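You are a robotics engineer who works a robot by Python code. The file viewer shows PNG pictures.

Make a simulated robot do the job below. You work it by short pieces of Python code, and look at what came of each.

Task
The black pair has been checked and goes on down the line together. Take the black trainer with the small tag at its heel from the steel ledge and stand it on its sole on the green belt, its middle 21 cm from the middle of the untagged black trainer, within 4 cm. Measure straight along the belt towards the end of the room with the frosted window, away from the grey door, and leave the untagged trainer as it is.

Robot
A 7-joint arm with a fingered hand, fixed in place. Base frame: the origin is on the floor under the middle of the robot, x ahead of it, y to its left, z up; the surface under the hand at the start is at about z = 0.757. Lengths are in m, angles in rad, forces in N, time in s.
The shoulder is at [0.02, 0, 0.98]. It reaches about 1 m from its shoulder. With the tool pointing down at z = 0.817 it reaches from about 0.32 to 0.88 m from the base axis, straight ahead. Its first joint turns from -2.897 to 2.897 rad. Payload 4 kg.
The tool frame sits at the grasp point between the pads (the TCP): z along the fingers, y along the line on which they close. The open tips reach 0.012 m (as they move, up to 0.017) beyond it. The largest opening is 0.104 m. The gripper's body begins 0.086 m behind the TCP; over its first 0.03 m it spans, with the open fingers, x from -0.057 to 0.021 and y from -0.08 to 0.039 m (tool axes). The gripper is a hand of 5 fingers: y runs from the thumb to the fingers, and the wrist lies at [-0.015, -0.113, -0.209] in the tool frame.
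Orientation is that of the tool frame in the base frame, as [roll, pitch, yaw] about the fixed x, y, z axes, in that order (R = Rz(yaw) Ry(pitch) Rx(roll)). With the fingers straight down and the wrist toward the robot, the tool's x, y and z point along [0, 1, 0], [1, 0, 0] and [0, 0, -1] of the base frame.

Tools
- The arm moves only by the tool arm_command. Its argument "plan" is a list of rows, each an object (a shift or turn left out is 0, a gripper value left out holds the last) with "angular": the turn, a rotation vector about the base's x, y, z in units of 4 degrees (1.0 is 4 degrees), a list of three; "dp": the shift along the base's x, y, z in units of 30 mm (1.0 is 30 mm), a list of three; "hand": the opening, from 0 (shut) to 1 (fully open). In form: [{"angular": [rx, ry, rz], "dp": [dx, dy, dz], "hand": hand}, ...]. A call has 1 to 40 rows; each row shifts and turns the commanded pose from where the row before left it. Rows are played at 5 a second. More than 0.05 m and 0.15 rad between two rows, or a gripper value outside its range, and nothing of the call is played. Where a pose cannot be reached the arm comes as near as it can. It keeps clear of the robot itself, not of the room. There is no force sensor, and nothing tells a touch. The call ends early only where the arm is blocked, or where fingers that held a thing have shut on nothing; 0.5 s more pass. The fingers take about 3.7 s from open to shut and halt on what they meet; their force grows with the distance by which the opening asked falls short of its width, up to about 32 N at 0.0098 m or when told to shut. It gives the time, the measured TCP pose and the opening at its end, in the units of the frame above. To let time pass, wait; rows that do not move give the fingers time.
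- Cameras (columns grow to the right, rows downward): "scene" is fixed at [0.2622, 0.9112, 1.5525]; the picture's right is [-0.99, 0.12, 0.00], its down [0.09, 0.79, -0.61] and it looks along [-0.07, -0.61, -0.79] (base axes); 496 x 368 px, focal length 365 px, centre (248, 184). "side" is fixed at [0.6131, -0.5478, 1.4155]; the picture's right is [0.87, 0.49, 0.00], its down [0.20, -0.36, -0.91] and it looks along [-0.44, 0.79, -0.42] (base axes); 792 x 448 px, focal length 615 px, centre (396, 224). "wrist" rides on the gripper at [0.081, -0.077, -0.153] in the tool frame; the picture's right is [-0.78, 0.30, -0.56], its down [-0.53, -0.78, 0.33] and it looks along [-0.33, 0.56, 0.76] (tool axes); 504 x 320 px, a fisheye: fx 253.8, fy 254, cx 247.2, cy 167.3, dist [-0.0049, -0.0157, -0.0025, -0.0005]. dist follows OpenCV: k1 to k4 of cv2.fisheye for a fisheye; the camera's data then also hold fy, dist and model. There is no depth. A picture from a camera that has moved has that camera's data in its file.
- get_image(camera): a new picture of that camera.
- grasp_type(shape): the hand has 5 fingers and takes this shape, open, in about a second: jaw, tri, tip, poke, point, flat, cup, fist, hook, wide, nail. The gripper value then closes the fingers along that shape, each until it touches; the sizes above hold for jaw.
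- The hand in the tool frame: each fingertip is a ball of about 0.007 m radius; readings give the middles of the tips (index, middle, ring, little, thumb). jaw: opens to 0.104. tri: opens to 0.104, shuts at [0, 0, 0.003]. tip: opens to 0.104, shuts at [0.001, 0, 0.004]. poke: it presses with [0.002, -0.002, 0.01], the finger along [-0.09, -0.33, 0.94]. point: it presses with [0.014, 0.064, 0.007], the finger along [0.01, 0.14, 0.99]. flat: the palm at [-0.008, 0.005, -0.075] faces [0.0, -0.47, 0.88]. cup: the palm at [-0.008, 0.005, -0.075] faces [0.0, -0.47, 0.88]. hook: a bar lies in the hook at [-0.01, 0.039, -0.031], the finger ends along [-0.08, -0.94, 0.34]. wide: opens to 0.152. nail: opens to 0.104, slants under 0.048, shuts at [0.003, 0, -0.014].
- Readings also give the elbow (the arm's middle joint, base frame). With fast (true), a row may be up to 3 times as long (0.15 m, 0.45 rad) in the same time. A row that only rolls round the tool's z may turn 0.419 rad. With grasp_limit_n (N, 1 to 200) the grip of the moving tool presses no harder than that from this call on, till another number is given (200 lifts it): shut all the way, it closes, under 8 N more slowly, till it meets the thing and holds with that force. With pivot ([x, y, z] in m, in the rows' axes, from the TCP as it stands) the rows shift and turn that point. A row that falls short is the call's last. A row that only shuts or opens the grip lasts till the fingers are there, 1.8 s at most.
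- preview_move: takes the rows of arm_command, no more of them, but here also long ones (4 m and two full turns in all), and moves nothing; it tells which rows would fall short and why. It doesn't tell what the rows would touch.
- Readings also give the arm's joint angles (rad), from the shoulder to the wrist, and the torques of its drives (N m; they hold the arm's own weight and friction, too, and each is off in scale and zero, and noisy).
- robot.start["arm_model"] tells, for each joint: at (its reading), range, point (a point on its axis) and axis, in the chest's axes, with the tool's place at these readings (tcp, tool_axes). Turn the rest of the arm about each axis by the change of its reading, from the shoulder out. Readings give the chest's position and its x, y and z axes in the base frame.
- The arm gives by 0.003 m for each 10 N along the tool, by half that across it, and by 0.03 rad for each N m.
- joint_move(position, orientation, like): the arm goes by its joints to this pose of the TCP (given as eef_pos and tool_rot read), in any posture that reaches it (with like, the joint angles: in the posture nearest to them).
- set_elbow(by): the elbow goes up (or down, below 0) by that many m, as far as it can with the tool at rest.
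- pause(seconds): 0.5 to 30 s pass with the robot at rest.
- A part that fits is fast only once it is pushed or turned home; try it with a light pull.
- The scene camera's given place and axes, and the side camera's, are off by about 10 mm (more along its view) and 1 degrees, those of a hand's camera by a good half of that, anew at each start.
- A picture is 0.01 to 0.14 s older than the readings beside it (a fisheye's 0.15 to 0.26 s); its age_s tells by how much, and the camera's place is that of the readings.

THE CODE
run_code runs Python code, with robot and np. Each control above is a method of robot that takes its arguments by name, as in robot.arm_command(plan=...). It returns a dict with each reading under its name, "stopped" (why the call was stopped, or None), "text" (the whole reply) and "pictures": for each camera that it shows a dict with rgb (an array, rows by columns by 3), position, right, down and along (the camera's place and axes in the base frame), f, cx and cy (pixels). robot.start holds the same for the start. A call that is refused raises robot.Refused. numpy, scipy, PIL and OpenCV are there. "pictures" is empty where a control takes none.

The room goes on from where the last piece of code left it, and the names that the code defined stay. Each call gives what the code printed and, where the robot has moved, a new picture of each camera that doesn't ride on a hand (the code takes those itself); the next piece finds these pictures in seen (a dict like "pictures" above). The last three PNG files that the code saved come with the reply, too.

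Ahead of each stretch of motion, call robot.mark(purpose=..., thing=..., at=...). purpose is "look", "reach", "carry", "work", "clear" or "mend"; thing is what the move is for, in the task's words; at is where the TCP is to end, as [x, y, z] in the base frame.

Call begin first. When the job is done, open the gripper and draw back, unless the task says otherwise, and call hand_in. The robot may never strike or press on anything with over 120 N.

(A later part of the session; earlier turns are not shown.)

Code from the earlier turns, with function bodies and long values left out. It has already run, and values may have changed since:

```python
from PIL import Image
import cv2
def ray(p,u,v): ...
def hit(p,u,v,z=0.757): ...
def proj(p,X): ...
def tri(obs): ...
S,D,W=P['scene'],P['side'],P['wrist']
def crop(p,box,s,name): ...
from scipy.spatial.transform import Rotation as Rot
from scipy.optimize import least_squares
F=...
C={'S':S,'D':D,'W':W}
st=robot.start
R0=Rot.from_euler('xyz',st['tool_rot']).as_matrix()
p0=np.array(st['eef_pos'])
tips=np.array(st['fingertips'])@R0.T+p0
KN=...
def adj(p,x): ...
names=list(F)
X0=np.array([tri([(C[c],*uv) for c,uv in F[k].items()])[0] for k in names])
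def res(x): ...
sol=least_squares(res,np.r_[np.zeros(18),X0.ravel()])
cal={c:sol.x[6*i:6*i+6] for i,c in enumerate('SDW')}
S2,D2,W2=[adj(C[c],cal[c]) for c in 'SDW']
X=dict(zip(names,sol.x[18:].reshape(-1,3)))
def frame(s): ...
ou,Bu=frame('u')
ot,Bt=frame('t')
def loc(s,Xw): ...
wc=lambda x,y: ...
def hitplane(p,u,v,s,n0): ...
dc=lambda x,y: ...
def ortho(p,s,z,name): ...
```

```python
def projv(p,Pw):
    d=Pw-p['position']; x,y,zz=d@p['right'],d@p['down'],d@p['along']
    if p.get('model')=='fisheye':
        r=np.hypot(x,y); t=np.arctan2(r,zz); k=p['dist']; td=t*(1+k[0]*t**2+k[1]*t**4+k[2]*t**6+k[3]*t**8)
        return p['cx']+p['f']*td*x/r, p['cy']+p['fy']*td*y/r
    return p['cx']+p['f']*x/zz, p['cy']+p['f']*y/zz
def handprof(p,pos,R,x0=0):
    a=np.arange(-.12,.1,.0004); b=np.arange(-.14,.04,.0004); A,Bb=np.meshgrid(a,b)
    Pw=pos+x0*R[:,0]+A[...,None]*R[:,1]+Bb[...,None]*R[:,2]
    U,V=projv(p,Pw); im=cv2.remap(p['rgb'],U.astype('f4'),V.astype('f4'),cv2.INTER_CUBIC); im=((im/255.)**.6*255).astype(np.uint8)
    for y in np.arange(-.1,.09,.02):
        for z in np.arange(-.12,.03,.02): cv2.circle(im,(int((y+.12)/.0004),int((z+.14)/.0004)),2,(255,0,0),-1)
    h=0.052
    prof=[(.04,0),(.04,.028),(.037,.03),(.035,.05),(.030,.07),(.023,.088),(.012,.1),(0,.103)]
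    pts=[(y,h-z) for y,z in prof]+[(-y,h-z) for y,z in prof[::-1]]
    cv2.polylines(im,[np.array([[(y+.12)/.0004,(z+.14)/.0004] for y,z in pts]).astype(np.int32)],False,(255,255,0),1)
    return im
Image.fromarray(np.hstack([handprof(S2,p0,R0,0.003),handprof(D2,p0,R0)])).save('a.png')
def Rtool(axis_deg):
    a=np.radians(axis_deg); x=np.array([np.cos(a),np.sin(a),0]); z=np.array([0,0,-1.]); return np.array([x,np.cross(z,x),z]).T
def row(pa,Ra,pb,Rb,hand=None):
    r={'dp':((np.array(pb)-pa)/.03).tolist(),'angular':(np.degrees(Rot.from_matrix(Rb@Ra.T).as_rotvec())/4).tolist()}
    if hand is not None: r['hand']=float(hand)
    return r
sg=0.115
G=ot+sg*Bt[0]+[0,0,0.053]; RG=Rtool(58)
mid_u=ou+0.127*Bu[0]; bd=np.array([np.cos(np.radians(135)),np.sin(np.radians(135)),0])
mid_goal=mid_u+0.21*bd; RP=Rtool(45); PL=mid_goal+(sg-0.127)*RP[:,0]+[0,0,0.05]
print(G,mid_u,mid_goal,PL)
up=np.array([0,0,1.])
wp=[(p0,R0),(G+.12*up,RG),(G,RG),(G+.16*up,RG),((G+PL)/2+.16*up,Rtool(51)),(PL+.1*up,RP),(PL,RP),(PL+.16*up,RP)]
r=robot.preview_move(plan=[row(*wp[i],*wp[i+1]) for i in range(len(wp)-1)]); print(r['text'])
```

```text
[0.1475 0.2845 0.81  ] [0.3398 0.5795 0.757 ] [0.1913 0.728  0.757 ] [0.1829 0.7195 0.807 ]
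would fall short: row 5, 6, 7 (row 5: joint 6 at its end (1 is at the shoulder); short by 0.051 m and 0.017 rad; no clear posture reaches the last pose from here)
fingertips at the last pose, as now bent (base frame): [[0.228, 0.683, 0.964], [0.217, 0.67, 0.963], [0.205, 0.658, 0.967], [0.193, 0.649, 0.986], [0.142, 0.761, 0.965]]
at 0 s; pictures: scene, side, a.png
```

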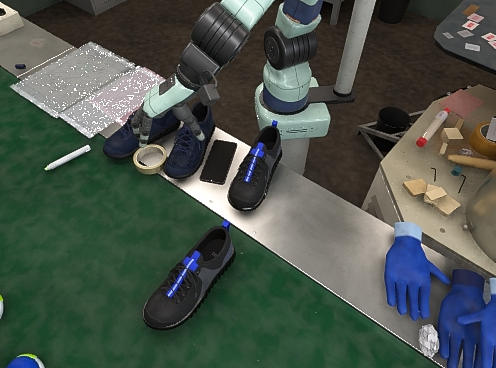

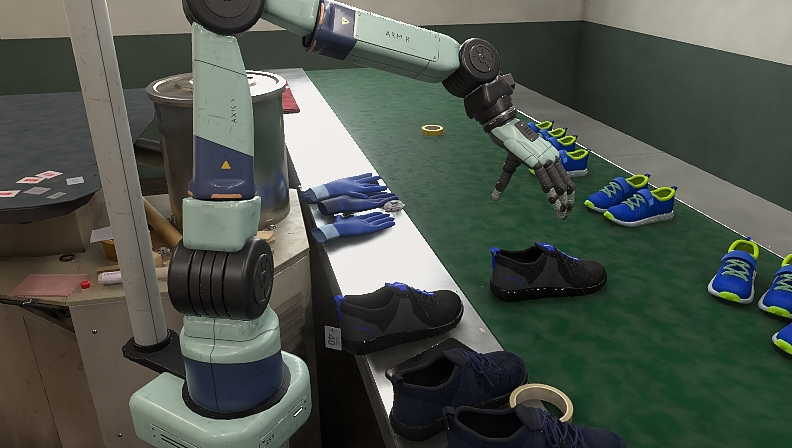

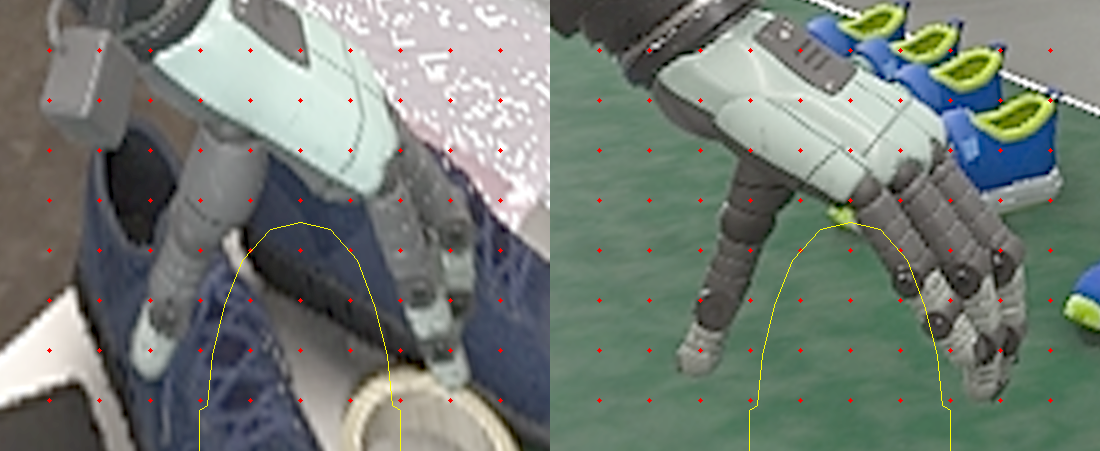

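```python
am=robot.start['arm_model']; q0=np.array(am['at']); rng=np.array(am['range']); pts=np.array(am['point']); axs=np.array(am['axis']); axs/=np.linalg.norm(axs,axis=1)[:,None]
ch=np.array([0,0,.98])
def fk(q,full=False):
    R=np.eye(3); t=np.zeros(3); J=[]
    for i in range(7):
        J.append(R@pts[i]+t+ch)
        Ri=Rot.from_rotvec(axs[i]*(q[i]-q0[i])).as_matrix(); t=t+R@(pts[i]-Ri@pts[i]); R=R@Ri
    p=R@np.array(am['tcp'])+t+ch; Rt=R@np.array(am['tool_axes']).T
    return (p,Rt,np.array(J)) if full else (p,Rt)
def ik(p,R,qs,w=0.002):
    def f(q):
        a,b=fk(q); return np.r_[a-p,.3*Rot.from_matrix(b@R.T).as_rotvec(),w*(q-qs)]
    s=least_squares(f,np.clip(qs,rng[:,0]+1e-3,rng[:,1]-1e-3),bounds=(rng[:,0],rng[:,1]),max_nfev=60)
    return s.x,np.linalg.norm(s.fun[:6])
def track(wp,qs,n=4):
    q=qs.copy()
    for (pa,Ra),(pb,Rb) in zip(wp[:-1],wp[1:]):
        rv=Rot.from_matrix(Rb@Ra.T).as_rotvec()
        for t in np.linspace(0,1,n+1)[1:]:
            q,e=ik(pa+(pb-pa)*t,Rot.from_rotvec(rv*t).as_matrix()@Ra,q)
        print(np.round(pb,3),np.round(q,2),round(e,4),'elbow',np.round(fk(q,1)[2][3],2))
    return q
track(wp,q0)
rs=np.random.RandomState(0)
for nm,(p,R) in {'G':(G,RG),'PL':(PL,RP),'Gflip':(G,Rtool(238)),'PLflip':(PL,Rtool(225))}.items():
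    print(nm); out=[]
    for i in range(25):
        q,e=ik(p,R,rs.uniform(rng[:,0],rng[:,1])*.7,w=.0005)
        if e<.001: out.append(np.r_[q,fk(q,1)[2][3]])
    for o in sorted(out,key=lambda o:o[7]): print(np.round(o,2))
```

```text
[0.147 0.285 0.93 ] [-2.53  0.12 -1.08  2.13 -0.5   1.28  2.22] 0.0 elbow [-0.02  0.03  1.36]
[0.147 0.285 0.81 ] [-2.29  0.5  -0.9   2.23 -0.27  0.87  2.16] 0.0 elbow [-0.1   0.14  1.31]
[0.147 0.285 0.97 ] [-2.5  -0.01 -0.99  2.07 -0.57  1.44  2.25] 0.0 elbow [ 0.02 -0.    1.36]
[0.165 0.502 0.968] [-1.98  0.69 -0.81  1.33 -0.12  1.53  1.94] 0.0 elbow [-0.08  0.22  1.27]
[0.183 0.72  0.907] [-1.5   1.36 -0.59  0.07  0.02  2.01  2.07] 0.0359 elbow [0.05 0.37 1.06]
[0.183 0.72  0.807] [-1.49  1.51 -0.57  0.03  0.03  1.94  2.14] 0.0265 elbow [0.05 0.38 1.  ]
[0.183 0.72  0.967] [-1.53  1.26 -0.6   0.14  0.    2.01  2.02] 0.0475 elbow [0.04 0.36 1.1 ]
G
[ 0.52 -1.47  1.49  2.23  0.89  1.21  1.05 -0.31  0.19  1.02]
[ 0.52 -1.46  1.49  2.23  0.89  1.21  1.05 -0.31  0.19  1.02]
[ 0.52 -1.44  1.5   2.23  0.87  1.19  1.07 -0.31  0.19  1.03]
[ 0.51 -1.34  1.55  2.23 -2.35 -1.11 -2.   -0.3   0.18  1.07]
[ 0.51 -1.28  1.58  2.23 -2.4  -1.07 -1.95 -0.3   0.18  1.09]
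[ 0.53 -1.07  1.69  2.23  0.53  0.95  1.39 -0.27  0.17  1.16]
[ 0.53 -1.05  1.7   2.23 -2.63 -0.94 -1.73 -0.26  0.17  1.17]
[ 0.56 -0.91  1.79  2.23  0.34  0.88  1.57 -0.23  0.16  1.21]
[-2.57  0.87 -1.32  2.23 -2.86 -0.87 -1.51 -0.22  0.16  1.23]
[-2.57  0.87 -1.32  2.23 -2.86 -0.87 -1.51 -0.22  0.16  1.23]
[ 0.58 -0.86  1.83  2.23  0.27  0.87  1.65 -0.22  0.16  1.23]
[-2.45  0.64 -1.11  2.23 -0.05  0.84  1.95 -0.15  0.15  1.29]
[ 0.75 -0.59  2.1   2.23 -0.13  0.85  2.03 -0.13  0.14  1.3 ]
[-1.77  0.35 -0.3   2.23 -0.58  0.97  2.46 -0.01  0.13  1.34]
[-1.36  0.34  0.15  2.23  2.43 -1.06 -0.55  0.05  0.13  1.34]
[-1.13  0.37  0.42  2.23 -0.79  1.12  2.66  0.08  0.12  1.33]
[-1.1   0.37  0.44  2.23 -0.8   1.12  2.67  0.08  0.12  1.33]
[-0.59  0.6   1.07  2.23  2.12 -1.38 -0.26  0.2   0.12  1.29]
[-0.46  0.81  1.28  2.23  2.   -1.58 -0.16  0.27  0.12  1.24]
[-0.45  0.83  1.3   2.23  1.98 -1.6  -0.15  0.27  0.12  1.24]
[-0.42  0.9   1.34  2.23  1.95 -1.66 -0.12  0.29  0.12  1.22]
[-0.38  1.18  1.51  2.23  1.83 -1.94 -0.03  0.35  0.13  1.12]
[ 2.77 -1.19 -1.63  2.23  1.83 -1.95 -0.03  0.35  0.13  1.12]
PL
Gflip
[-1.85  0.83 -1.29  2.23 -1.83 -1.55  0.37 -0.06  0.27  1.24]
[-1.3   0.39 -0.56  2.23 -2.15 -1.07  0.59  0.06  0.14  1.33]
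[-1.26  0.38 -0.52  2.23 -2.16 -1.06  0.6   0.06  0.13  1.33]
[-1.25  0.38 -0.51  2.23  0.97  1.05 -2.54  0.06  0.13  1.33]
[-0.74  0.34  0.06  2.23 -2.33 -0.91  0.74  0.11  0.09  1.34]
[-0.41  0.37  0.43  2.23 -2.46 -0.83  0.85  0.15  0.05  1.33]
[ 2.86 -0.39 -2.57  2.23 -2.53 -0.8   0.91  0.16  0.04  1.33]
[-0.28  0.39  0.58  2.23  0.61  0.8  -2.23  0.16  0.04  1.33]
[ 2.86 -0.39 -2.56  2.23 -2.53 -0.8   0.91  0.16  0.04  1.33]
[-0.14  0.44  0.74  2.23  0.52  0.76 -2.14  0.18  0.02  1.32]
[-0.13  0.44  0.75  2.23 -2.63 -0.76  1.    0.18  0.02  1.32]
[-0.06  0.47  0.84  2.23  0.44  0.74 -2.07  0.19  0.01  1.32]
[ 0.04  0.53  0.96  2.23  0.32  0.71 -1.97  0.21 -0.01  1.31]
[ 0.13  0.61  1.08  2.23  0.17  0.69 -1.83  0.24 -0.03  1.29]
[ 0.27  0.85  1.31  2.23 -0.27  0.7  -1.43  0.3  -0.08  1.23]
[ 0.28  0.88  1.33  2.23 -0.31  0.71 -1.39  0.3  -0.08  1.22]
[ 0.28  0.88  1.33  2.23 -0.31  0.71 -1.38  0.3  -0.08  1.22]
[-2.86 -0.89 -1.8   2.23  2.82 -0.71  1.77  0.3  -0.08  1.22]
[ 0.29  0.91  1.35  2.23  2.79 -0.72  1.8   0.31 -0.08  1.21]
[ 0.3   0.95  1.38  2.23 -0.42  0.73 -1.28  0.32 -0.09  1.2 ]
PLflip
[ 1.54 -1.47  1.68  0.81 -1.08 -1.56  1.58  0.01  0.38  1.02]
[ 1.58 -1.32  2.04  0.81  1.72  1.42 -1.61  0.02  0.37  1.07]
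[-1.54  1.29 -0.99  0.81 -1.52 -1.37  1.52  0.03  0.36  1.09]
[ 1.61 -1.28  2.17  0.81  1.6   1.36 -1.62  0.03  0.36  1.09]
[ 1.67 -1.22  2.39  0.81 -1.74 -1.28  1.53  0.05  0.35  1.11]
[ 1.72 -1.18  2.55  0.81  1.25  1.22 -1.6   0.07  0.35  1.13]
[-1.33  1.14 -0.35  0.81 -2.12 -1.14  1.59  0.1   0.34  1.14]
[-1.33  1.13 -0.34  0.81  1.02  1.14 -1.55  0.1   0.33  1.14]
[-1.29  1.12 -0.24  0.81 -2.22 -1.1   1.61  0.11  0.33  1.14]
[-1.27  1.12 -0.17  0.81 -2.28 -1.09  1.63  0.12  0.33  1.15]
[-1.18  1.11  0.03  0.81  0.66  1.04 -1.45  0.15  0.32  1.15]
[-1.11  1.12  0.22  0.81  0.47  1.   -1.39  0.17  0.31  1.14]
[-1.07  1.13  0.33  0.81  0.36  0.99 -1.35  0.18  0.3   1.14]
[-1.04  1.15  0.42  0.81  0.26  0.98 -1.31  0.2   0.3   1.14]
[-0.92  1.22  0.77  0.81 -0.14  0.97 -1.15  0.24  0.28  1.11]
[ 2.29 -1.3  -2.1   0.81 -0.45  1.   -1.03  0.26  0.28  1.08]
[-0.85  1.31  1.05  0.81  2.68 -1.    2.12  0.26  0.28  1.08]
[ 2.3  -1.32 -2.06  0.81 -0.5   1.01 -1.01  0.26  0.27  1.08]
[-0.82  1.36  1.2   0.81  2.5  -1.03  2.18  0.27  0.27  1.06]
[-0.8   1.46  1.44  0.81  2.23 -1.1   2.26  0.28  0.27  1.02]
[-0.79  1.5   1.53  0.81  2.13 -1.14  2.29  0.29  0.27  1.01]
at 0 s; pictures: none, as the robot has not moved
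```

```python
sg=0.105
G=ot+sg*Bt[0]; G[2]=0.811; RG=Rtool(238)
RP=Rtool(224.5); PL=mid_goal-(sg-0.127)*RP[:,0]; PL[2]=0.808
def ease(n,a=0.2):
    t=(np.arange(n)+.5)/n; v=np.minimum(1,np.minimum(t/a,(1-t)/a)); s=np.r_[0,np.cumsum(v)]; return s/s[-1]
def bez(cp,s):
    cp=np.array(cp); t=np.linspace(0,1,400)[:,None,None]; b=np.repeat(cp[None],400,0)
    while b.shape[1]>1: b=b[:,:-1]*(1-t)+b[:,1:]*t
    b=b[:,0]; L=np.r_[0,np.cumsum(np.linalg.norm(np.diff(b,axis=0),axis=1))]; L/=L[-1]
    return np.array([np.interp(s,L,b[:,i]) for i in range(3)]).T
def rows(path,hand=None): return [row(*path[i],*path[i+1],hand) for i in range(len(path)-1)]
def slerp(Ra,Rb,s): return Rot.from_rotvec(Rot.from_matrix(Rb@Ra.T).as_rotvec()*s).as_matrix()@Ra
PRE=G+.105*up
s=ease(23,.2)
path1=[(p,slerp(R0,RG,si)) for p,si in zip(bez([p0,[PRE[0]+.02,PRE[1]+.03,1.01],PRE],s),s)]
pl1=rows(path1,1.0)
print(max(np.linalg.norm(r['angular']) for r in pl1)*np.radians(4))
wp=[(PRE,RG),(G,RG),(G+.1*up,RG),(np.array([.12,.5,.93]),Rtool(231)),(PL+.08*up,RP),(PL,RP),(PL+.16*up,RP)]
r=robot.preview_move(plan=pl1+rows(wp)); print(r['text'])
q=track(path1[::3]+wp,q0,2)
print('tag bottom',hitplane(D2,333,349,'t',0),hitplane(D2,325,346,'t',0))
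```

```text
0.14005502901568245
every row is in reach
fingertips at the last pose, as now bent (base frame): [[0.131, 0.75, 0.965], [0.143, 0.762, 0.964], [0.155, 0.774, 0.968], [0.167, 0.783, 0.987], [0.217, 0.67, 0.966]]
[0.331 0.372 1.024] [-1.99  0.18 -1.06  1.81 -0.42  0.83  1.06] 0.0 elbow [-0.01  0.06  1.35]
[0.295 0.357 1.019] [-2.05 -0.08 -1.    1.96 -0.57  0.71  0.85] 0.0 elbow [ 0.03 -0.03  1.36]
[0.256 0.341 1.011] [-2.16 -0.33 -1.03  2.08 -0.61  0.65  0.5 ] 0.0 elbow [ 0.09 -0.1   1.34]
[0.218 0.324 0.998] [-2.32 -0.6  -1.08  2.15 -0.63  0.7   0.14] 0.0 elbow [ 0.17 -0.16  1.29]
[0.184 0.306 0.978] [-2.47 -0.86 -1.13  2.18 -0.63  0.82 -0.21] 0.0 elbow [ 0.24 -0.18  1.23]
[0.156 0.289 0.95 ] [-2.62 -1.06 -1.19  2.19 -0.63  0.98 -0.54] 0.0 elbow [ 0.31 -0.17  1.16]
[0.144 0.278 0.922] [-2.73 -1.19 -1.25  2.18 -0.64  1.11 -0.79] 0.0 elbow [ 0.34 -0.14  1.12]
[0.142 0.276 0.916] [-2.75 -1.21 -1.27  2.18 -0.64  1.14 -0.84] 0.0 elbow [ 0.35 -0.14  1.11]
[0.142 0.276 0.811] [-2.79 -1.31 -1.55  2.26 -0.87  0.95 -0.89] 0.0 elbow [ 0.36 -0.13  1.08]
[0.142 0.276 0.911] [-2.75 -1.22 -1.28  2.18 -0.66  1.13 -0.83] 0.0 elbow [ 0.35 -0.14  1.11]
[0.12 0.5  0.93] [-2.86 -0.39 -1.57  2.04  0.31  0.69 -1.42] 0.1191 elbow [ 0.16 -0.04  1.33]
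[0.176 0.713 0.888] [-2.86 -0.47 -1.57  2.01  0.25  0.45 -1.34] 0.3056 elbow [ 0.19 -0.05  1.32]
[0.176 0.713 0.808] [-2.86 -1.47 -1.62  2.04 -1.04  0.5  -0.79] 0.3193 elbow [ 0.38 -0.1   1.02]
[0.176 0.713 0.968] [-2.86 -0.2  -1.57  1.91  0.52  0.56 -1.4 ] 0.2792 elbow [ 0.09 -0.02  1.35]
tag bottom [-0.0156  0.      0.0055] [-0.0302  0.      0.0169]
at 0 s; pictures: scene, side
```

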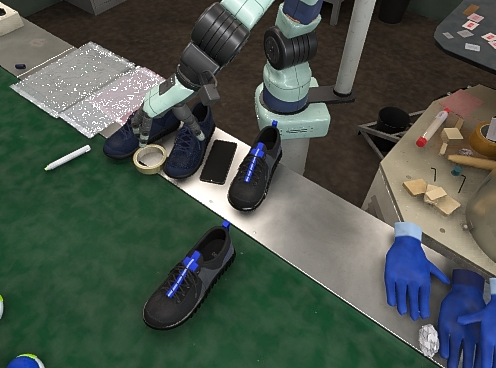

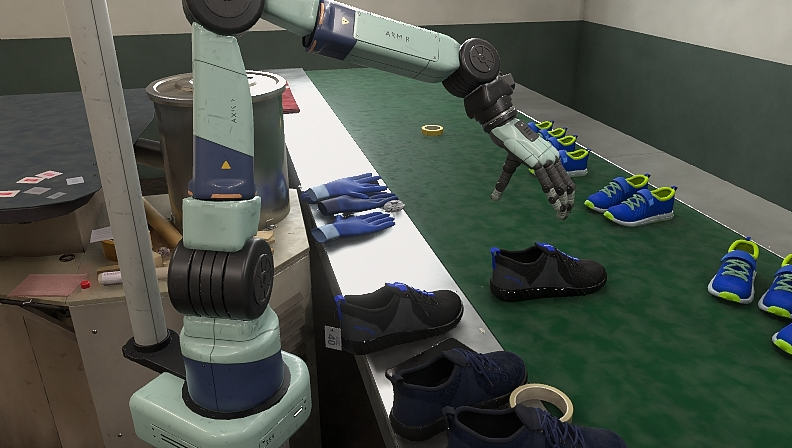

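```python
robot.mark(purpose='reach',thing='black trainer with the small tag at its heel',at=G.tolist())
r=robot.arm_command(plan=pl1); print(r['text'])
cmd=(PRE.copy(),RG.copy())
r1=robot.get_image(camera='wrist'); W1=r1['pictures']['wrist']
crop(W1,(0,0,504,320),3,'a.png')
```

```text
time_s: 5.2
eef_pos: [0.1433, 0.2754, 0.9154]
tool_rot: [-3.142, 0.002, -2.133]
finger_gap: 0.1036
shape: jaw
fingertips: [[0.0063, 0.0574, 0.0038], [-0.0107, 0.0586, 0.0041], [-0.0273, 0.0593, -0.0003], [-0.0431, 0.0561, -0.0191], [-0.0005, -0.0592, 0.0024]]
joint angles: [-2.71, -1.114, -1.309, 2.176, -0.545, 1.079, -0.937]
joint torques: [-0.03, 12.46, 6.01, -5.37, 0.69, -0.54, -0.08]
elbow: [0.3302, -0.1429, 1.148]
joints allow a turn about the tool's z of: [4.363, -0.349]
chest position: [-0.0002, -0.0013, 0.9801]
chest axes: [[1.0, 0.0, 0.0], [0.0, 1.0, 0.0], [0.0, 0.0, 1.0]]
at 5 s; pictures: scene, side, a.png
```

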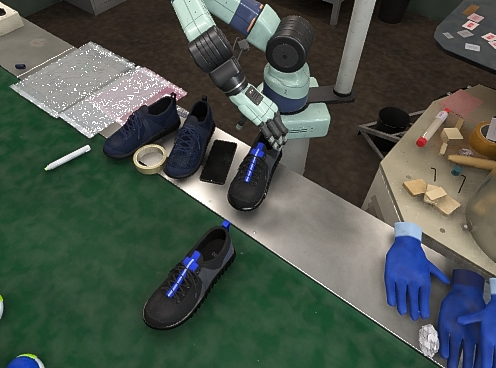

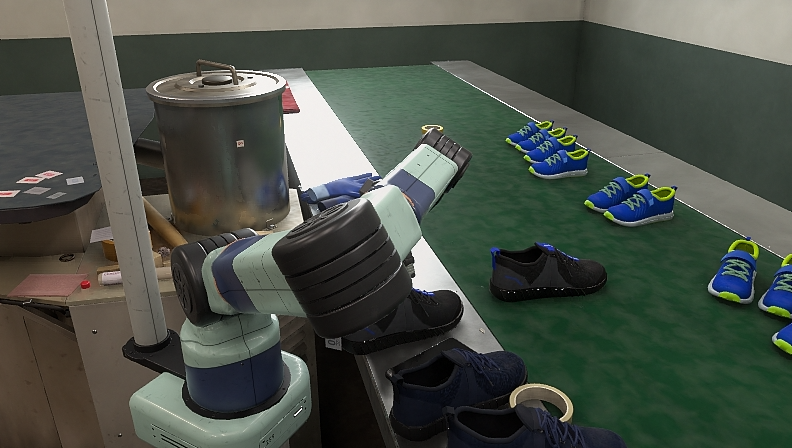

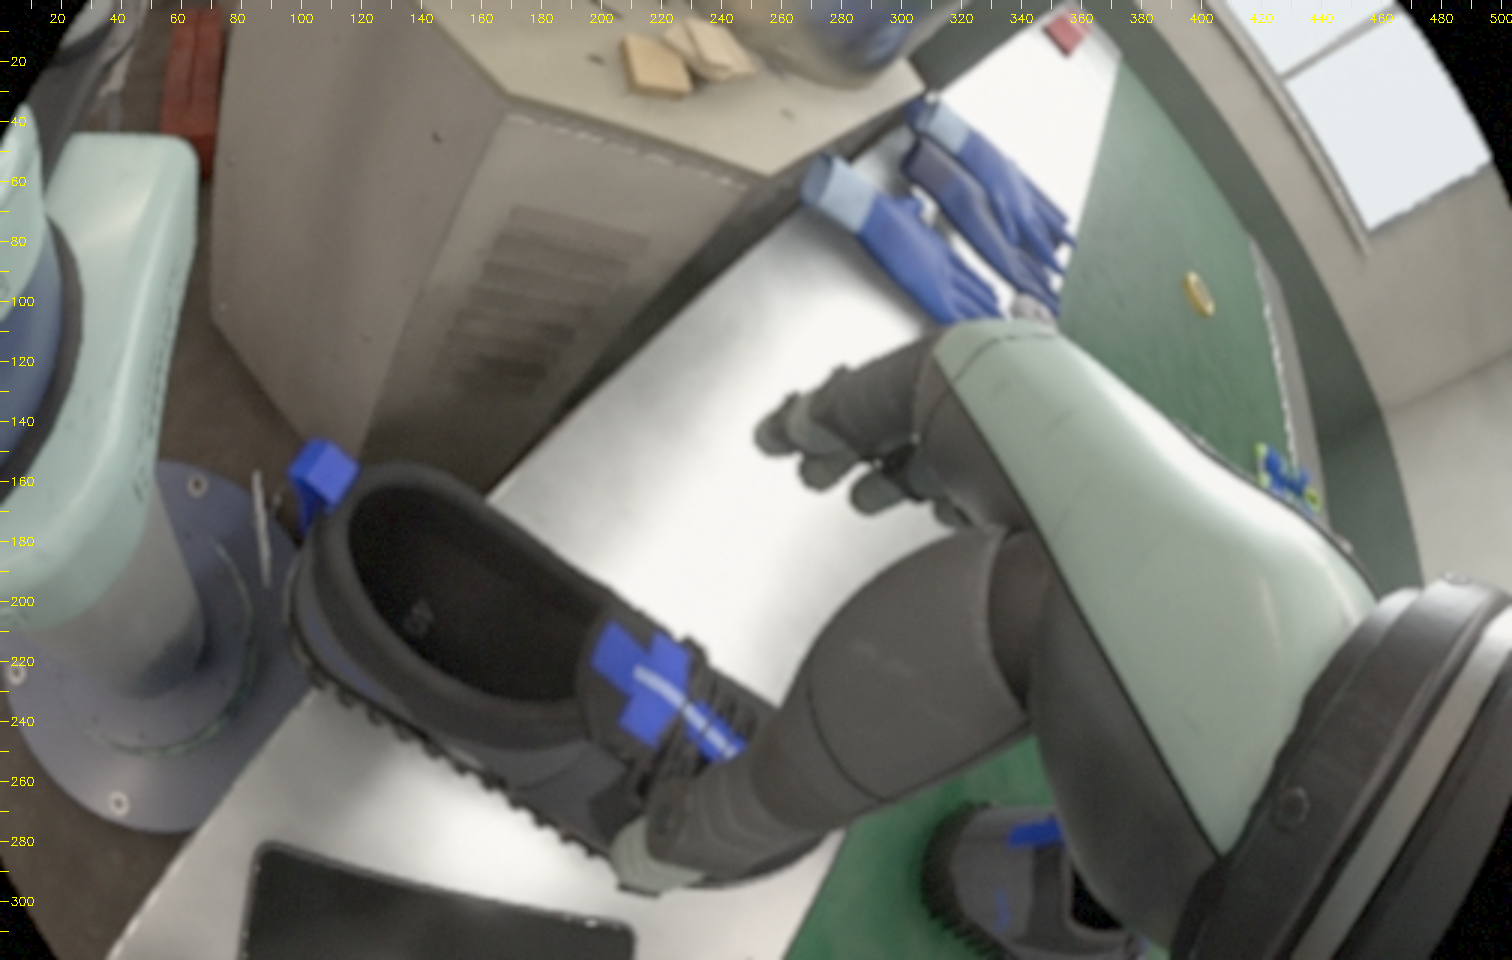

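```python
C['X']=W1
F['t_tab']['X']=(109.2,157.2);F['t_tong']['X']=(199.8,213.5);F['t_w']['X']=(211.5,223.2)
print([proj(adj(W1,cal['W']),X[k]) for k in ['t_tab','t_tong','t_w']])
def res(x):
    cs={c:adj(C[c],x[6*i:6*i+6]) for i,c in enumerate('SDW')}; cs['X']=adj(C['X'],x[12:18])
    Xx=x[18:].reshape(-1,3); r=[]
    for i,s in enumerate([1,1,.55]):
        r+=list(x[6*i:6*i+6]/(s*np.array([.007,.007,.012,.012,.012,.012])))
    for k,Xi in zip(names,Xx):
        for c,uv in F[k].items(): r+=list((proj(cs[c],Xi)-uv)/(0.8 if c!='X' else 1.3))
        if k[0]=='m': r.append((Xi[2]-0.757)/0.004)
    for c,Xi,uv in KN: r+=list((proj(cs[c],Xi)-uv)/(1.0 if c!='W' else 1.5))
    return np.array(r)
sol=least_squares(res,sol.x); print(sol.cost,sol.x[:18].reshape(3,6))
cal={c:sol.x[6*i:6*i+6] for i,c in enumerate('SDW')}
S2,D2,W2=[adj(C[c],cal[c]) for c in 'SDW']
X=dict(zip(names,sol.x[18:].reshape(-1,3)))
for k in X: print(k,X[k])
ou,Bu=frame('u'); ot,Bt=frame('t')
print('G old',G,'new',ot+sg*Bt[0],np.degrees(np.arctan2(Bt[0,1],Bt[0,0])),'mid_u',ou+.127*Bu[0])
def carry(G,RG,PL,RP,n=22):
    s=ease(n,.25)
    return [(p,slerp(RG,RP,np.clip((si-.12)/.7,0,1))) for p,si in zip(bez([G,G+[0,0,.13],[.06,.42,.93],[.07,.64,.92],PL+[0,0,.11],PL+[0,0,.025]],s),s)]
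pc=carry(G,RG,PL,RP)
print(robot.preview_move(plan=rows([(PRE+(G-PRE)*t,RG) for t in ease(8)])+rows(pc))['text'])
```

```text
[array([110.6421, 150.579 ]), array([197.7324, 209.7507]), array([211.9665, 218.9066])]
12.629707332764221 [[ 0.0068 -0.0029 -0.006  -0.0073  0.007   0.0052]
 [-0.0003 -0.0003  0.0054 -0.0029 -0.0048 -0.0121]
 [ 0.0012  0.0058  0.0039 -0.0002  0.0031 -0.0013]]
u_tab [0.2502 0.4908 0.8629]
u_tong [0.315  0.5545 0.8668]
u_w [0.3267 0.5672 0.8588]
u_end [0.3864 0.6233 0.8164]
t_tab [0.0908 0.1868 0.8644]
t_tong [0.1395 0.2618 0.8675]
t_w [0.1478 0.2757 0.8615]
t_end [0.1892 0.3474 0.8176]
m1 [0.2845 0.3592 0.7622]
m2 [0.1827 0.4656 0.7601]
m3 [0.2211 0.5156 0.7574]
G old [0.1422 0.2761 0.811 ] new [0.1457 0.2763 0.757 ] 58.50473333839916 mid_u [0.3412 0.5794 0.757 ]
would fall short: row 14, 15, 16, 17, 18, 19, 20, 21, 22, 23, 24, 25, 26, 27, 28, 29 (row 14: joint 1 at its end (1 is at the shoulder); short by 0.005 m and 0.0 rad; another posture of the arm reaches the last pose)
fingertips at the last pose, as now bent (base frame): [[0.131, 0.75, 0.83], [0.143, 0.762, 0.829], [0.155, 0.774, 0.833], [0.167, 0.783, 0.852], [0.217, 0.67, 0.831]]
at 5 s; pictures: scene, side
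```

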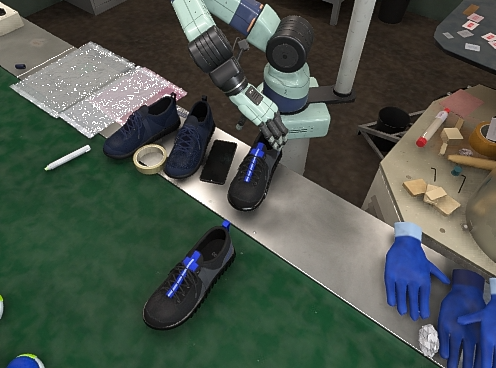

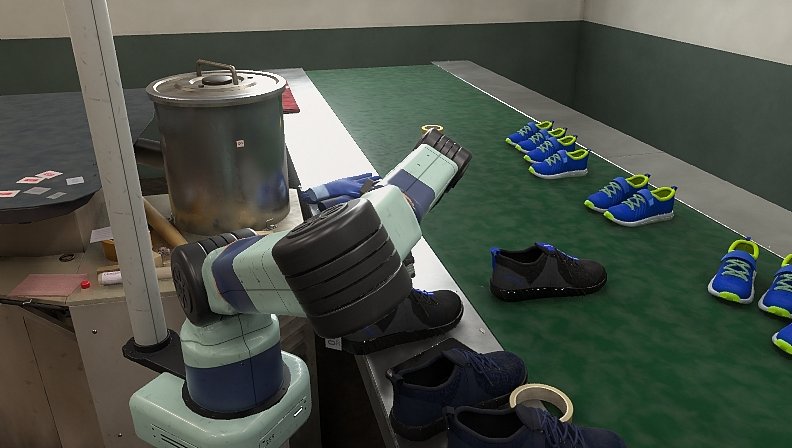

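```python
G=ot+sg*Bt[0]; G[2]=0.811; RG=Rtool(238.5)
mid_u=ou+.127*Bu[0]; mid_goal=mid_u+.21*bd
PL=mid_goal-(sg-0.127)*RP[:,0]; PL[2]=0.808
desc=[(PRE+np.r_[(G-PRE)[:2]*min(1,t*3),(G-PRE)[2]*t],slerp(cmd[1],RG,min(1,t*3))) for t in ease(9,.3)]
def carry(cps,n=24,r0=.12,r1=.82):
    s=ease(n,.25)
    return [(p,slerp(RG,RP,np.clip((si-r0)/(r1-r0),0,1))) for p,si in zip(bez([G]+cps+[PL+[0,0,.025]],s),s)]
cands={
'straight':[G+[0,0,.16],PL+[0,0,.16]],
'orig':[G+[0,0,.14],[.12,.5,.95],PL+[0,0,.11]],
'high':[G+[0,0,.28],PL+[0,0,.2]],
'high2':[G+[0,0,.2],G+[0,0,.25],[.14,.5,1.0],PL+[0,0,.15]],
'high3':[G+[0,0,.25],G+[0,0,.35],[.14,.5,1.05],PL+[0,0,.15]],
'right':[G+[0,0,.2],G+[.05,0,.25],[.22,.5,1.0],PL+[0,0,.2]],
}
for k,c in cands.items():
    print(k,robot.preview_move(plan=rows(desc)+rows(carry(c)))['text'].split('\n')[0])
print('coarse',robot.preview_move(plan=rows(wp))['text'].split('\n')[0])
qn=np.array(r['joint angles'])
for zl in [.12,.16]:
  qa,e=ik(G+zl*up,RG,qn)
  for like in [[-1.3,1.,-.3,.85,1.,1.2,-1.55],[-1.5,1.2,-.9,.85,1.5,1.3,-1.6],[-1.1,1.,.2,.85,.5,1.1,-1.4]]:
    qb,e=ik(PL+.1*up,RP,np.array(like)); print(qa,qb,e)
    for t in np.linspace(0,1,7):
        p,R=fk(qa+(qb-qa)*t); print('  ',np.round(p,3),'tilt',round(np.degrees(np.arccos(-R[2,2]))),'yaw',round(np.degrees(np.arctan2(R[1,0],R[0,0]))%360))
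```

```text
straight would fall short: row 16, 17, 18, 19, 20, 21, 22, 23, 24, 25, 26, 27, 28, 29, 30, 31, 32 (row 16: joint 1 at its end (1 is at the shoulder); short by 0.022 m and 0.017 rad; another posture of the arm reaches the last pose)
orig would fall short: row 16, 17, 18, 19, 20, 21, 22, 23, 24, 25, 26, 27, 28, 29, 30, 31, 32 (row 16: joint 1 at its end (1 is at the shoulder); short by 0.017 m and 0.017 rad; another posture of the arm reaches the last pose)
high would fall short: row 18, 19, 20, 21, 22, 23, 24, 25, 26, 27, 28, 29, 30, 31, 32 (row 18: joint 1 at its end (1 is at the shoulder); short by 0.029 m and 0.017 rad; another posture of the arm reaches the last pose)
high2 would fall short: row 19, 20, 21, 22, 23, 24, 25, 26, 27, 28, 29, 30, 31, 32 (row 19: joint 1 at its end (1 is at the shoulder); short by 0.014 m and 0.0 rad; another posture of the arm reaches the last pose)
high3 would fall short: row 20, 21, 22, 23, 24, 25, 26, 27, 28, 29, 30, 31, 33 (row 20: joint 1 at its end (1 is at the shoulder); short by 0.017 m and 0.0 rad; another posture of the arm reaches the last pose)
right would fall short: row 19, 20, 21, 22, 23, 24, 25, 26, 27, 28, 29, 30, 31, 32 (row 19: joint 1 at its end (1 is at the shoulder); short by 0.02 m and 0.017 rad; another posture of the arm reaches the last pose)
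coarse would fall short: row 3, 4, 5, 6 (row 3: joint 1 at its end (1 is at the shoulder); short by 0.169 m and 0.087 rad; another posture of the arm reaches the last pose)
[-2.7102 -1.1056 -1.2764  2.1469 -0.5195  1.1211 -0.9385] [-1.3371  0.9983 -0.3472  0.7908  0.9461  1.2388 -1.4304] 5.41174308070821e-06
code11:25: RuntimeWarning: invalid value encountered in arccos
  p,R=fk(qa+(qb-qa)*t); print('  ',np.round(p,3),'tilt',round(np.degrees(np.arccos(-R[2,2]))),'yaw',round(np.degrees(np.arctan2(R[1,0],R[0,0]))%360))
Traceback (most recent call last):
  File "code11", line 25, in <module>
    p,R=fk(qa+(qb-qa)*t); print('  ',np.round(p,3),'tilt',round(np.degrees(np.arccos(-R[2,2]))),'yaw',round(np.degrees(np.arctan2(R[1,0],R[0,0]))%360))
                                                          ~~~~~^^^^^^^^^^^^^^^^^^^^^^^^^^^^^^^^
ValueError: cannot convert float NaN to integer
at 5 s; pictures: scene, side
```

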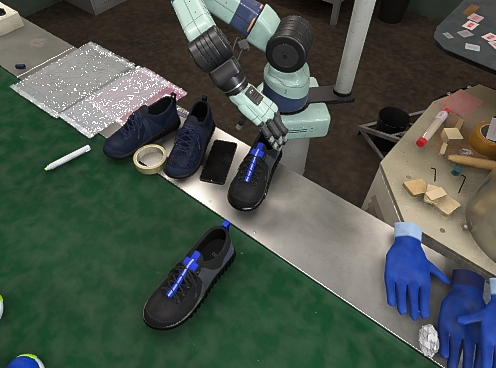

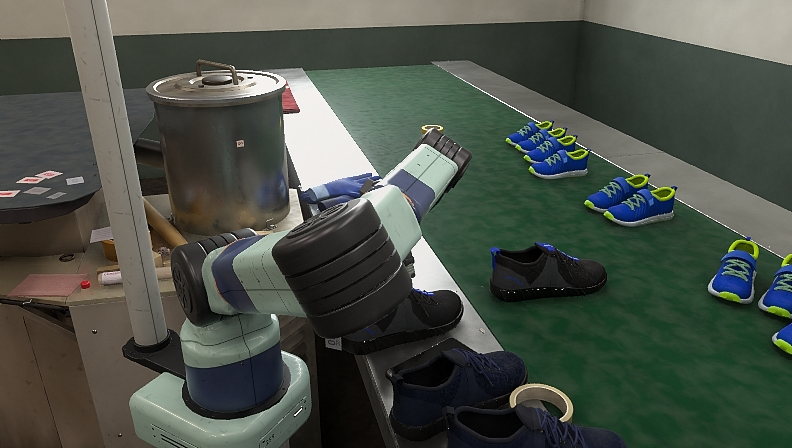

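```python
def show(qa,qb):
    print(np.round(qa,2),np.round(qb,2))
    for t in np.linspace(0,1,9):
        p,R,J=fk(qa+(qb-qa)*t,1); print('  ',np.round(p,3),'tilt',round(np.degrees(np.arccos(np.clip(-R[2,2],-1,1)))),'yaw',round(np.degrees(np.arctan2(R[1,0],R[0,0]))%360),'toe z %.3f heel z %.3f'%((p+R@[-.15,0,.05])[2],(p+R@[.105,0,.05])[2]),'elbow',np.round(J[3],2))
qa,e=ik(G+.12*up,RG,qn)
for like in [[-1.3,1.,-.3,.85,1.,1.2,-1.55],[-1.5,1.2,-.9,.85,1.5,1.3,-1.6],[-1.1,1.,.2,.85,.5,1.1,-1.4],[-.9,1.1,.8,.85,-.1,1.1,-1.1]]:
    qb,e=ik(PL+.1*up,RP,np.array(like)); show(qa,qb)
print('posture change in place')
for like in [[-1.0,.1,-.2,2.2,.8,1.1,-2.4],[-1.5,.2,-.7,2.2,.9,1.2,-2.4]]:
    qb,e=ik(PRE,RG,np.array(like)); show(qn,qb)
```

```text
[-2.71 -1.11 -1.28  2.15 -0.52  1.12 -0.94] [-1.34  1.   -0.35  0.79  0.95  1.24 -1.43]
   [0.146 0.276 0.931] tilt 0 yaw 238 toe z 0.881 heel z 0.881 elbow [ 0.33 -0.14  1.15]
   [0.197 0.294 1.022] tilt 7 yaw 228 toe z 0.989 heel z 0.960 elbow [ 0.25 -0.16  1.23]
   [0.21  0.319 1.108] tilt 14 yaw 222 toe z 1.094 heel z 1.036 elbow [ 0.17 -0.15  1.3 ]
   [0.195 0.364 1.172] tilt 20 yaw 219 toe z 1.173 heel z 1.091 elbow [ 0.09 -0.1   1.34]
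   [0.168 0.434 1.196] tilt 24 yaw 220 toe z 1.204 heel z 1.112 elbow [ 0.03 -0.02  1.36]
   [0.145 0.518 1.173] tilt 24 yaw 223 toe z 1.180 heel z 1.091 elbow [-0.    0.08  1.35]
   [0.138 0.602 1.108] tilt 20 yaw 225 toe z 1.102 heel z 1.033 elbow [0.   0.17 1.32]
   [0.15  0.669 1.014] tilt 12 yaw 226 toe z 0.987 heel z 0.949 elbow [0.04 0.25 1.26]
   [0.177 0.712 0.908] tilt 0 yaw 225 toe z 0.858 heel z 0.858 elbow [0.09 0.31 1.19]
[-2.71 -1.11 -1.28  2.15 -0.52  1.12 -0.94] [-1.52  1.12 -0.92  0.79  1.45  1.42 -1.51]
   [0.146 0.276 0.931] tilt 0 yaw 238 toe z 0.881 heel z 0.881 elbow [ 0.33 -0.14  1.15]
   [0.191 0.287 1.007] tilt 2 yaw 228 toe z 0.959 heel z 0.956 elbow [ 0.25 -0.15  1.24]
   [0.208 0.31  1.084] tilt 5 yaw 219 toe z 1.043 heel z 1.028 elbow [ 0.17 -0.13  1.3 ]
   [0.203 0.354 1.148] tilt 8 yaw 214 toe z 1.117 heel z 1.085 elbow [ 0.09 -0.08  1.35]
   [0.186 0.421 1.182] tilt 11 yaw 212 toe z 1.161 heel z 1.114 elbow [0.02 0.   1.36]
   [0.168 0.505 1.176] tilt 13 yaw 214 toe z 1.160 heel z 1.105 elbow [-0.02  0.1   1.34]
   [0.16  0.593 1.124] tilt 12 yaw 217 toe z 1.105 heel z 1.055 elbow [-0.03  0.2   1.3 ]
   [0.164 0.667 1.031] tilt 8 yaw 221 toe z 0.999 heel z 0.969 elbow [-0.01  0.28  1.23]
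   [0.177 0.712 0.908] tilt 0 yaw 224 toe z 0.858 heel z 0.858 elbow [0.04 0.34 1.15]
[-2.71 -1.11 -1.28  2.15 -0.52  1.12 -0.94] [-1.14  0.98  0.17  0.79  0.49  1.13 -1.29]
   [0.146 0.276 0.931] tilt 0 yaw 238 toe z 0.881 heel z 0.881 elbow [ 0.33 -0.14  1.15]
   [0.202 0.298 1.036] tilt 12 yaw 228 toe z 1.016 heel z 0.966 elbow [ 0.25 -0.17  1.23]
   [0.211 0.324 1.133] tilt 23 yaw 223 toe z 1.142 heel z 1.048 elbow [ 0.16 -0.15  1.3 ]
   [0.184 0.373 1.195] tilt 31 yaw 224 toe z 1.223 heel z 1.103 elbow [ 0.08 -0.1   1.34]
   [0.147 0.448 1.207] tilt 35 yaw 227 toe z 1.241 heel z 1.113 elbow [ 0.03 -0.02  1.36]
   [0.122 0.535 1.167] tilt 34 yaw 231 toe z 1.193 heel z 1.078 elbow [0.01 0.07 1.35]
   [0.117 0.614 1.089] tilt 27 yaw 232 toe z 1.094 heel z 1.010 elbow [0.03 0.17 1.32]
   [0.135 0.674 0.996] tilt 15 yaw 229 toe z 0.974 heel z 0.929 elbow [0.08 0.24 1.27]
   [0.177 0.712 0.908] tilt 0 yaw 225 toe z 0.858 heel z 0.858 elbow [0.15 0.29 1.19]
[-2.71 -1.11 -1.28  2.15 -0.52  1.12 -0.94] [-0.92  1.08  0.78  0.79 -0.12  1.09 -1.07]
   [0.146 0.276 0.931] tilt 0 yaw 238 toe z 0.881 heel z 0.881 elbow [ 0.33 -0.14  1.15]
   [0.208 0.301 1.053] tilt 19 yaw 229 toe z 1.049 heel z 0.975 elbow [ 0.24 -0.17  1.24]
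   [0.206 0.33  1.16 ] tilt 34 yaw 227 toe z 1.195 heel z 1.066 elbow [ 0.15 -0.16  1.3 ]
   [0.161 0.388 1.217] tilt 45 yaw 232 toe z 1.274 heel z 1.117 elbow [ 0.07 -0.1   1.34]
   [0.112 0.473 1.207] tilt 50 yaw 240 toe z 1.266 heel z 1.111 elbow [ 0.02 -0.01  1.36]
   [0.083 0.561 1.143] tilt 46 yaw 244 toe z 1.186 heel z 1.054 elbow [0.02 0.1  1.35]
   [0.081 0.632 1.053] tilt 36 yaw 241 toe z 1.068 heel z 0.973 elbow [0.06 0.19 1.31]
   [0.109 0.682 0.969] tilt 20 yaw 235 toe z 0.952 heel z 0.901 elbow [0.13 0.25 1.24]
   [0.177 0.712 0.908] tilt 0 yaw 225 toe z 0.858 heel z 0.858 elbow [0.22 0.27 1.16]
posture change in place
[-2.71 -1.11 -1.31  2.18 -0.55  1.08 -0.94] [-1.    0.06 -0.21  2.17  0.7   1.18 -2.17]
   [0.143 0.276 0.916] tilt 0 yaw 238 toe z 0.866 heel z 0.865 elbow [ 0.33 -0.14  1.15]
   [0.162 0.255 0.959] tilt 6 yaw 237 toe z 0.925 heel z 0.898 elbow [ 0.27 -0.19  1.2 ]
   [0.166 0.238 0.99 ] tilt 11 yaw 237 toe z 0.968 heel z 0.923 elbow [ 0.2  -0.21  1.24]
   [0.16  0.23  1.007] tilt 15 yaw 238 toe z 0.990 heel z 0.937 elbow [ 0.13 -0.21  1.28]
   [0.152 0.23  1.009] tilt 16 yaw 239 toe z 0.991 heel z 0.941 elbow [ 0.07 -0.18  1.31]
   [0.144 0.238 0.998] tilt 15 yaw 241 toe z 0.973 heel z 0.933 elbow [ 0.03 -0.14  1.33]
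   [0.14  0.25  0.976] tilt 12 yaw 241 toe z 0.942 heel z 0.917 elbow [ 0.01 -0.09  1.35]
   [0.139 0.263 0.947] tilt 7 yaw 240 toe z 0.904 heel z 0.893 elbow [ 0.01 -0.03  1.36]
   [0.142 0.276 0.916] tilt 0 yaw 239 toe z 0.866 heel z 0.866 elbow [0.03 0.02 1.36]
[-2.71 -1.11 -1.31  2.18 -0.55  1.08 -0.94] [-1.5   0.08 -0.74  2.17  0.73  1.21 -2.2 ]
   [0.143 0.276 0.916] tilt 0 yaw 238 toe z 0.866 heel z 0.865 elbow [ 0.33 -0.14  1.15]
   [0.154 0.256 0.944] tilt 4 yaw 238 toe z 0.901 heel z 0.889 elbow [ 0.28 -0.17  1.2 ]
   [0.155 0.242 0.965] tilt 6 yaw 239 toe z 0.927 heel z 0.907 elbow [ 0.23 -0.19  1.24]
   [0.151 0.234 0.977] tilt 8 yaw 240 toe z 0.941 heel z 0.919 elbow [ 0.17 -0.18  1.28]
   [0.144 0.233 0.981] tilt 8 yaw 241 toe z 0.944 heel z 0.923 elbow [ 0.12 -0.16  1.31]
   [0.137 0.239 0.977] tilt 8 yaw 242 toe z 0.937 heel z 0.921 elbow [ 0.07 -0.13  1.33]
   [0.134 0.25  0.964] tilt 6 yaw 241 toe z 0.920 heel z 0.910 elbow [ 0.04 -0.08  1.35]
   [0.135 0.263 0.943] tilt 4 yaw 240 toe z 0.896 heel z 0.891 elbow [ 0.02 -0.03  1.36]
   [0.142 0.276 0.916] tilt 0 yaw 239 toe z 0.866 heel z 0.866 elbow [0.02 0.03 1.36]
at 5 s; pictures: none, as the robot has not moved
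```

```python
robot.mark(purpose='reach',thing='black trainer with the small tag at its heel',at=G.tolist())
r=robot.arm_command(plan=rows(desc,1.0)); print(r['text'])
cmd=(G.copy(),RG.copy())
Wg=robot.get_image(camera='wrist')['pictures']['wrist']
print([proj(adj(Wg,cal['W']),X[k]) for k in ['t_tab','t_tong','t_w']])
crop(Wg,(0,0,504,320),3,'a.png')
```

```text
time_s: 7.4
eef_pos: [0.1466, 0.2757, 0.8101]
tool_rot: [3.139, 0.004, -2.121]
finger_gap: 0.1036
shape: jaw
fingertips: [[0.0063, 0.0574, 0.0038], [-0.0107, 0.0586, 0.0041], [-0.0273, 0.0593, -0.0003], [-0.0431, 0.0561, -0.0191], [-0.0005, -0.0592, 0.0024]]
joint angles: [-2.78, -1.204, -1.607, 2.253, -0.75, 0.881, -1.002]
joint torques: [-0.64, 12.73, 6.2, -2.16, 0.49, -0.53, -0.07]
elbow: [0.3518, -0.1238, 1.1166]
joints allow a turn about the tool's z of: [1.222, -0.175]
chest position: [-0.0002, -0.0013, 0.9801]
chest axes: [[1.0, 0.0, 0.0], [0.0, 1.0, 0.0], [0.0, 0.0, 1.0]]
[array([135.2738,  72.5991]), array([280.0822, 175.0485]), array([293.5308, 192.8051])]
at 7 s; pictures: scene, side, a.png
```

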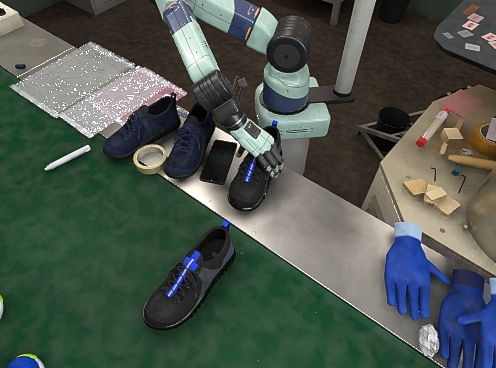

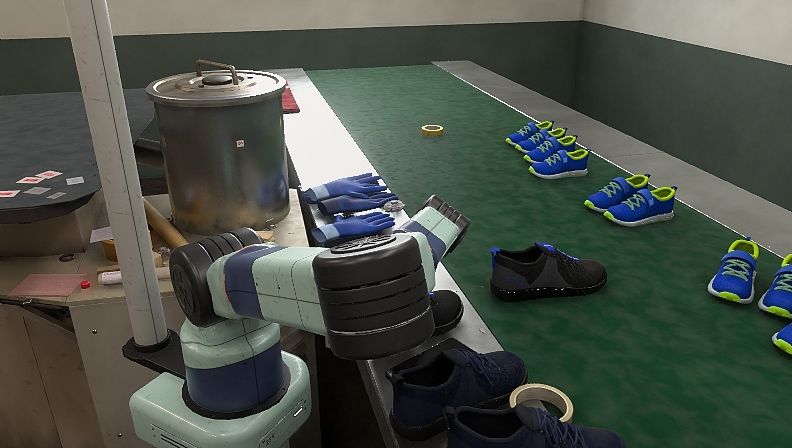

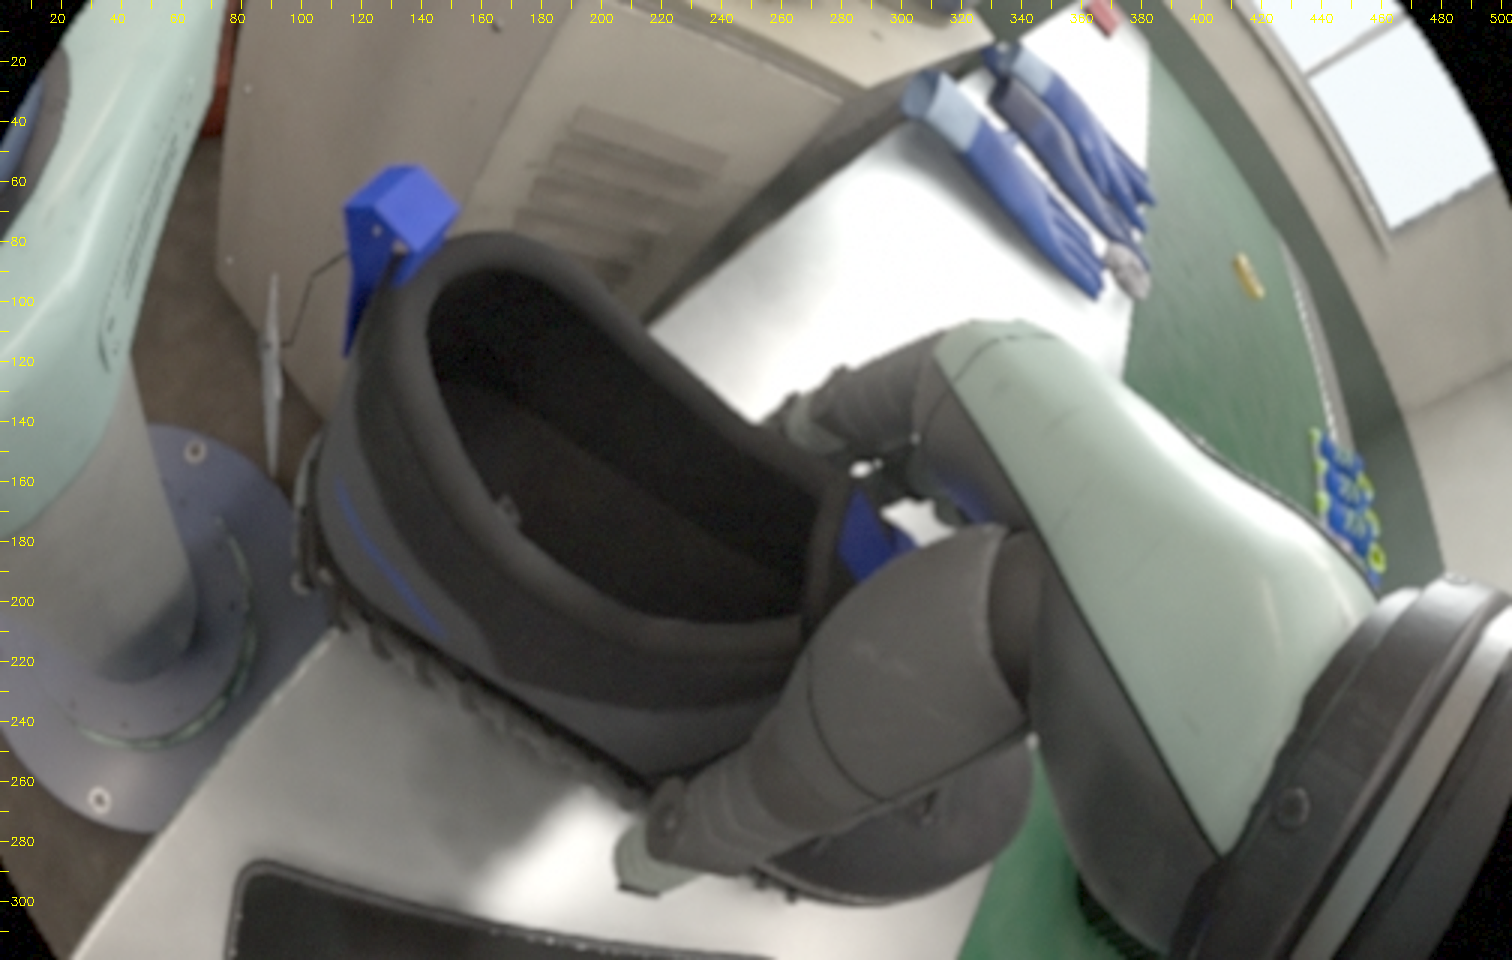

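```python
r=robot.arm_command(plan=[{'hand':0.0}],grasp_limit_n=28); print(r['text'])
Wc=robot.get_image(camera='wrist')['pictures']['wrist']
crop(Wc,(0,0,504,320),3,'a.png')
Sc=robot.get_image(camera='scene')['pictures']['scene']
crop(Sc,(180,90,320,230),6,'b.png')
```

```text
time_s: 9.6
eef_pos: [0.1469, 0.2755, 0.8102]
tool_rot: [-3.141, 0.001, -2.121]
finger_gap: 0.0617
shape: jaw
fingertips: [[0.0056, 0.0397, 0.0047], [-0.011, 0.042, 0.0044], [-0.0279, 0.0434, -0.0005], [-0.0432, 0.038, -0.0118], [0.0005, -0.0401, 0.0027]]
joint angles: [-2.782, -1.203, -1.607, 2.251, -0.75, 0.885, -1.004]
joint torques: [-1.17, 13.02, 6.3, -2.57, 0.61, -0.73, 0.07]
elbow: [0.3489, -0.1265, 1.116]
joints allow a turn about the tool's z of: [1.222, -0.175]
chest position: [-0.0002, -0.0013, 0.9801]
chest axes: [[1.0, 0.0, 0.0], [0.0, 1.0, 0.0], [0.0, 0.0, 1.0]]
at 10 s; pictures: scene, side, a.png, b.png
```

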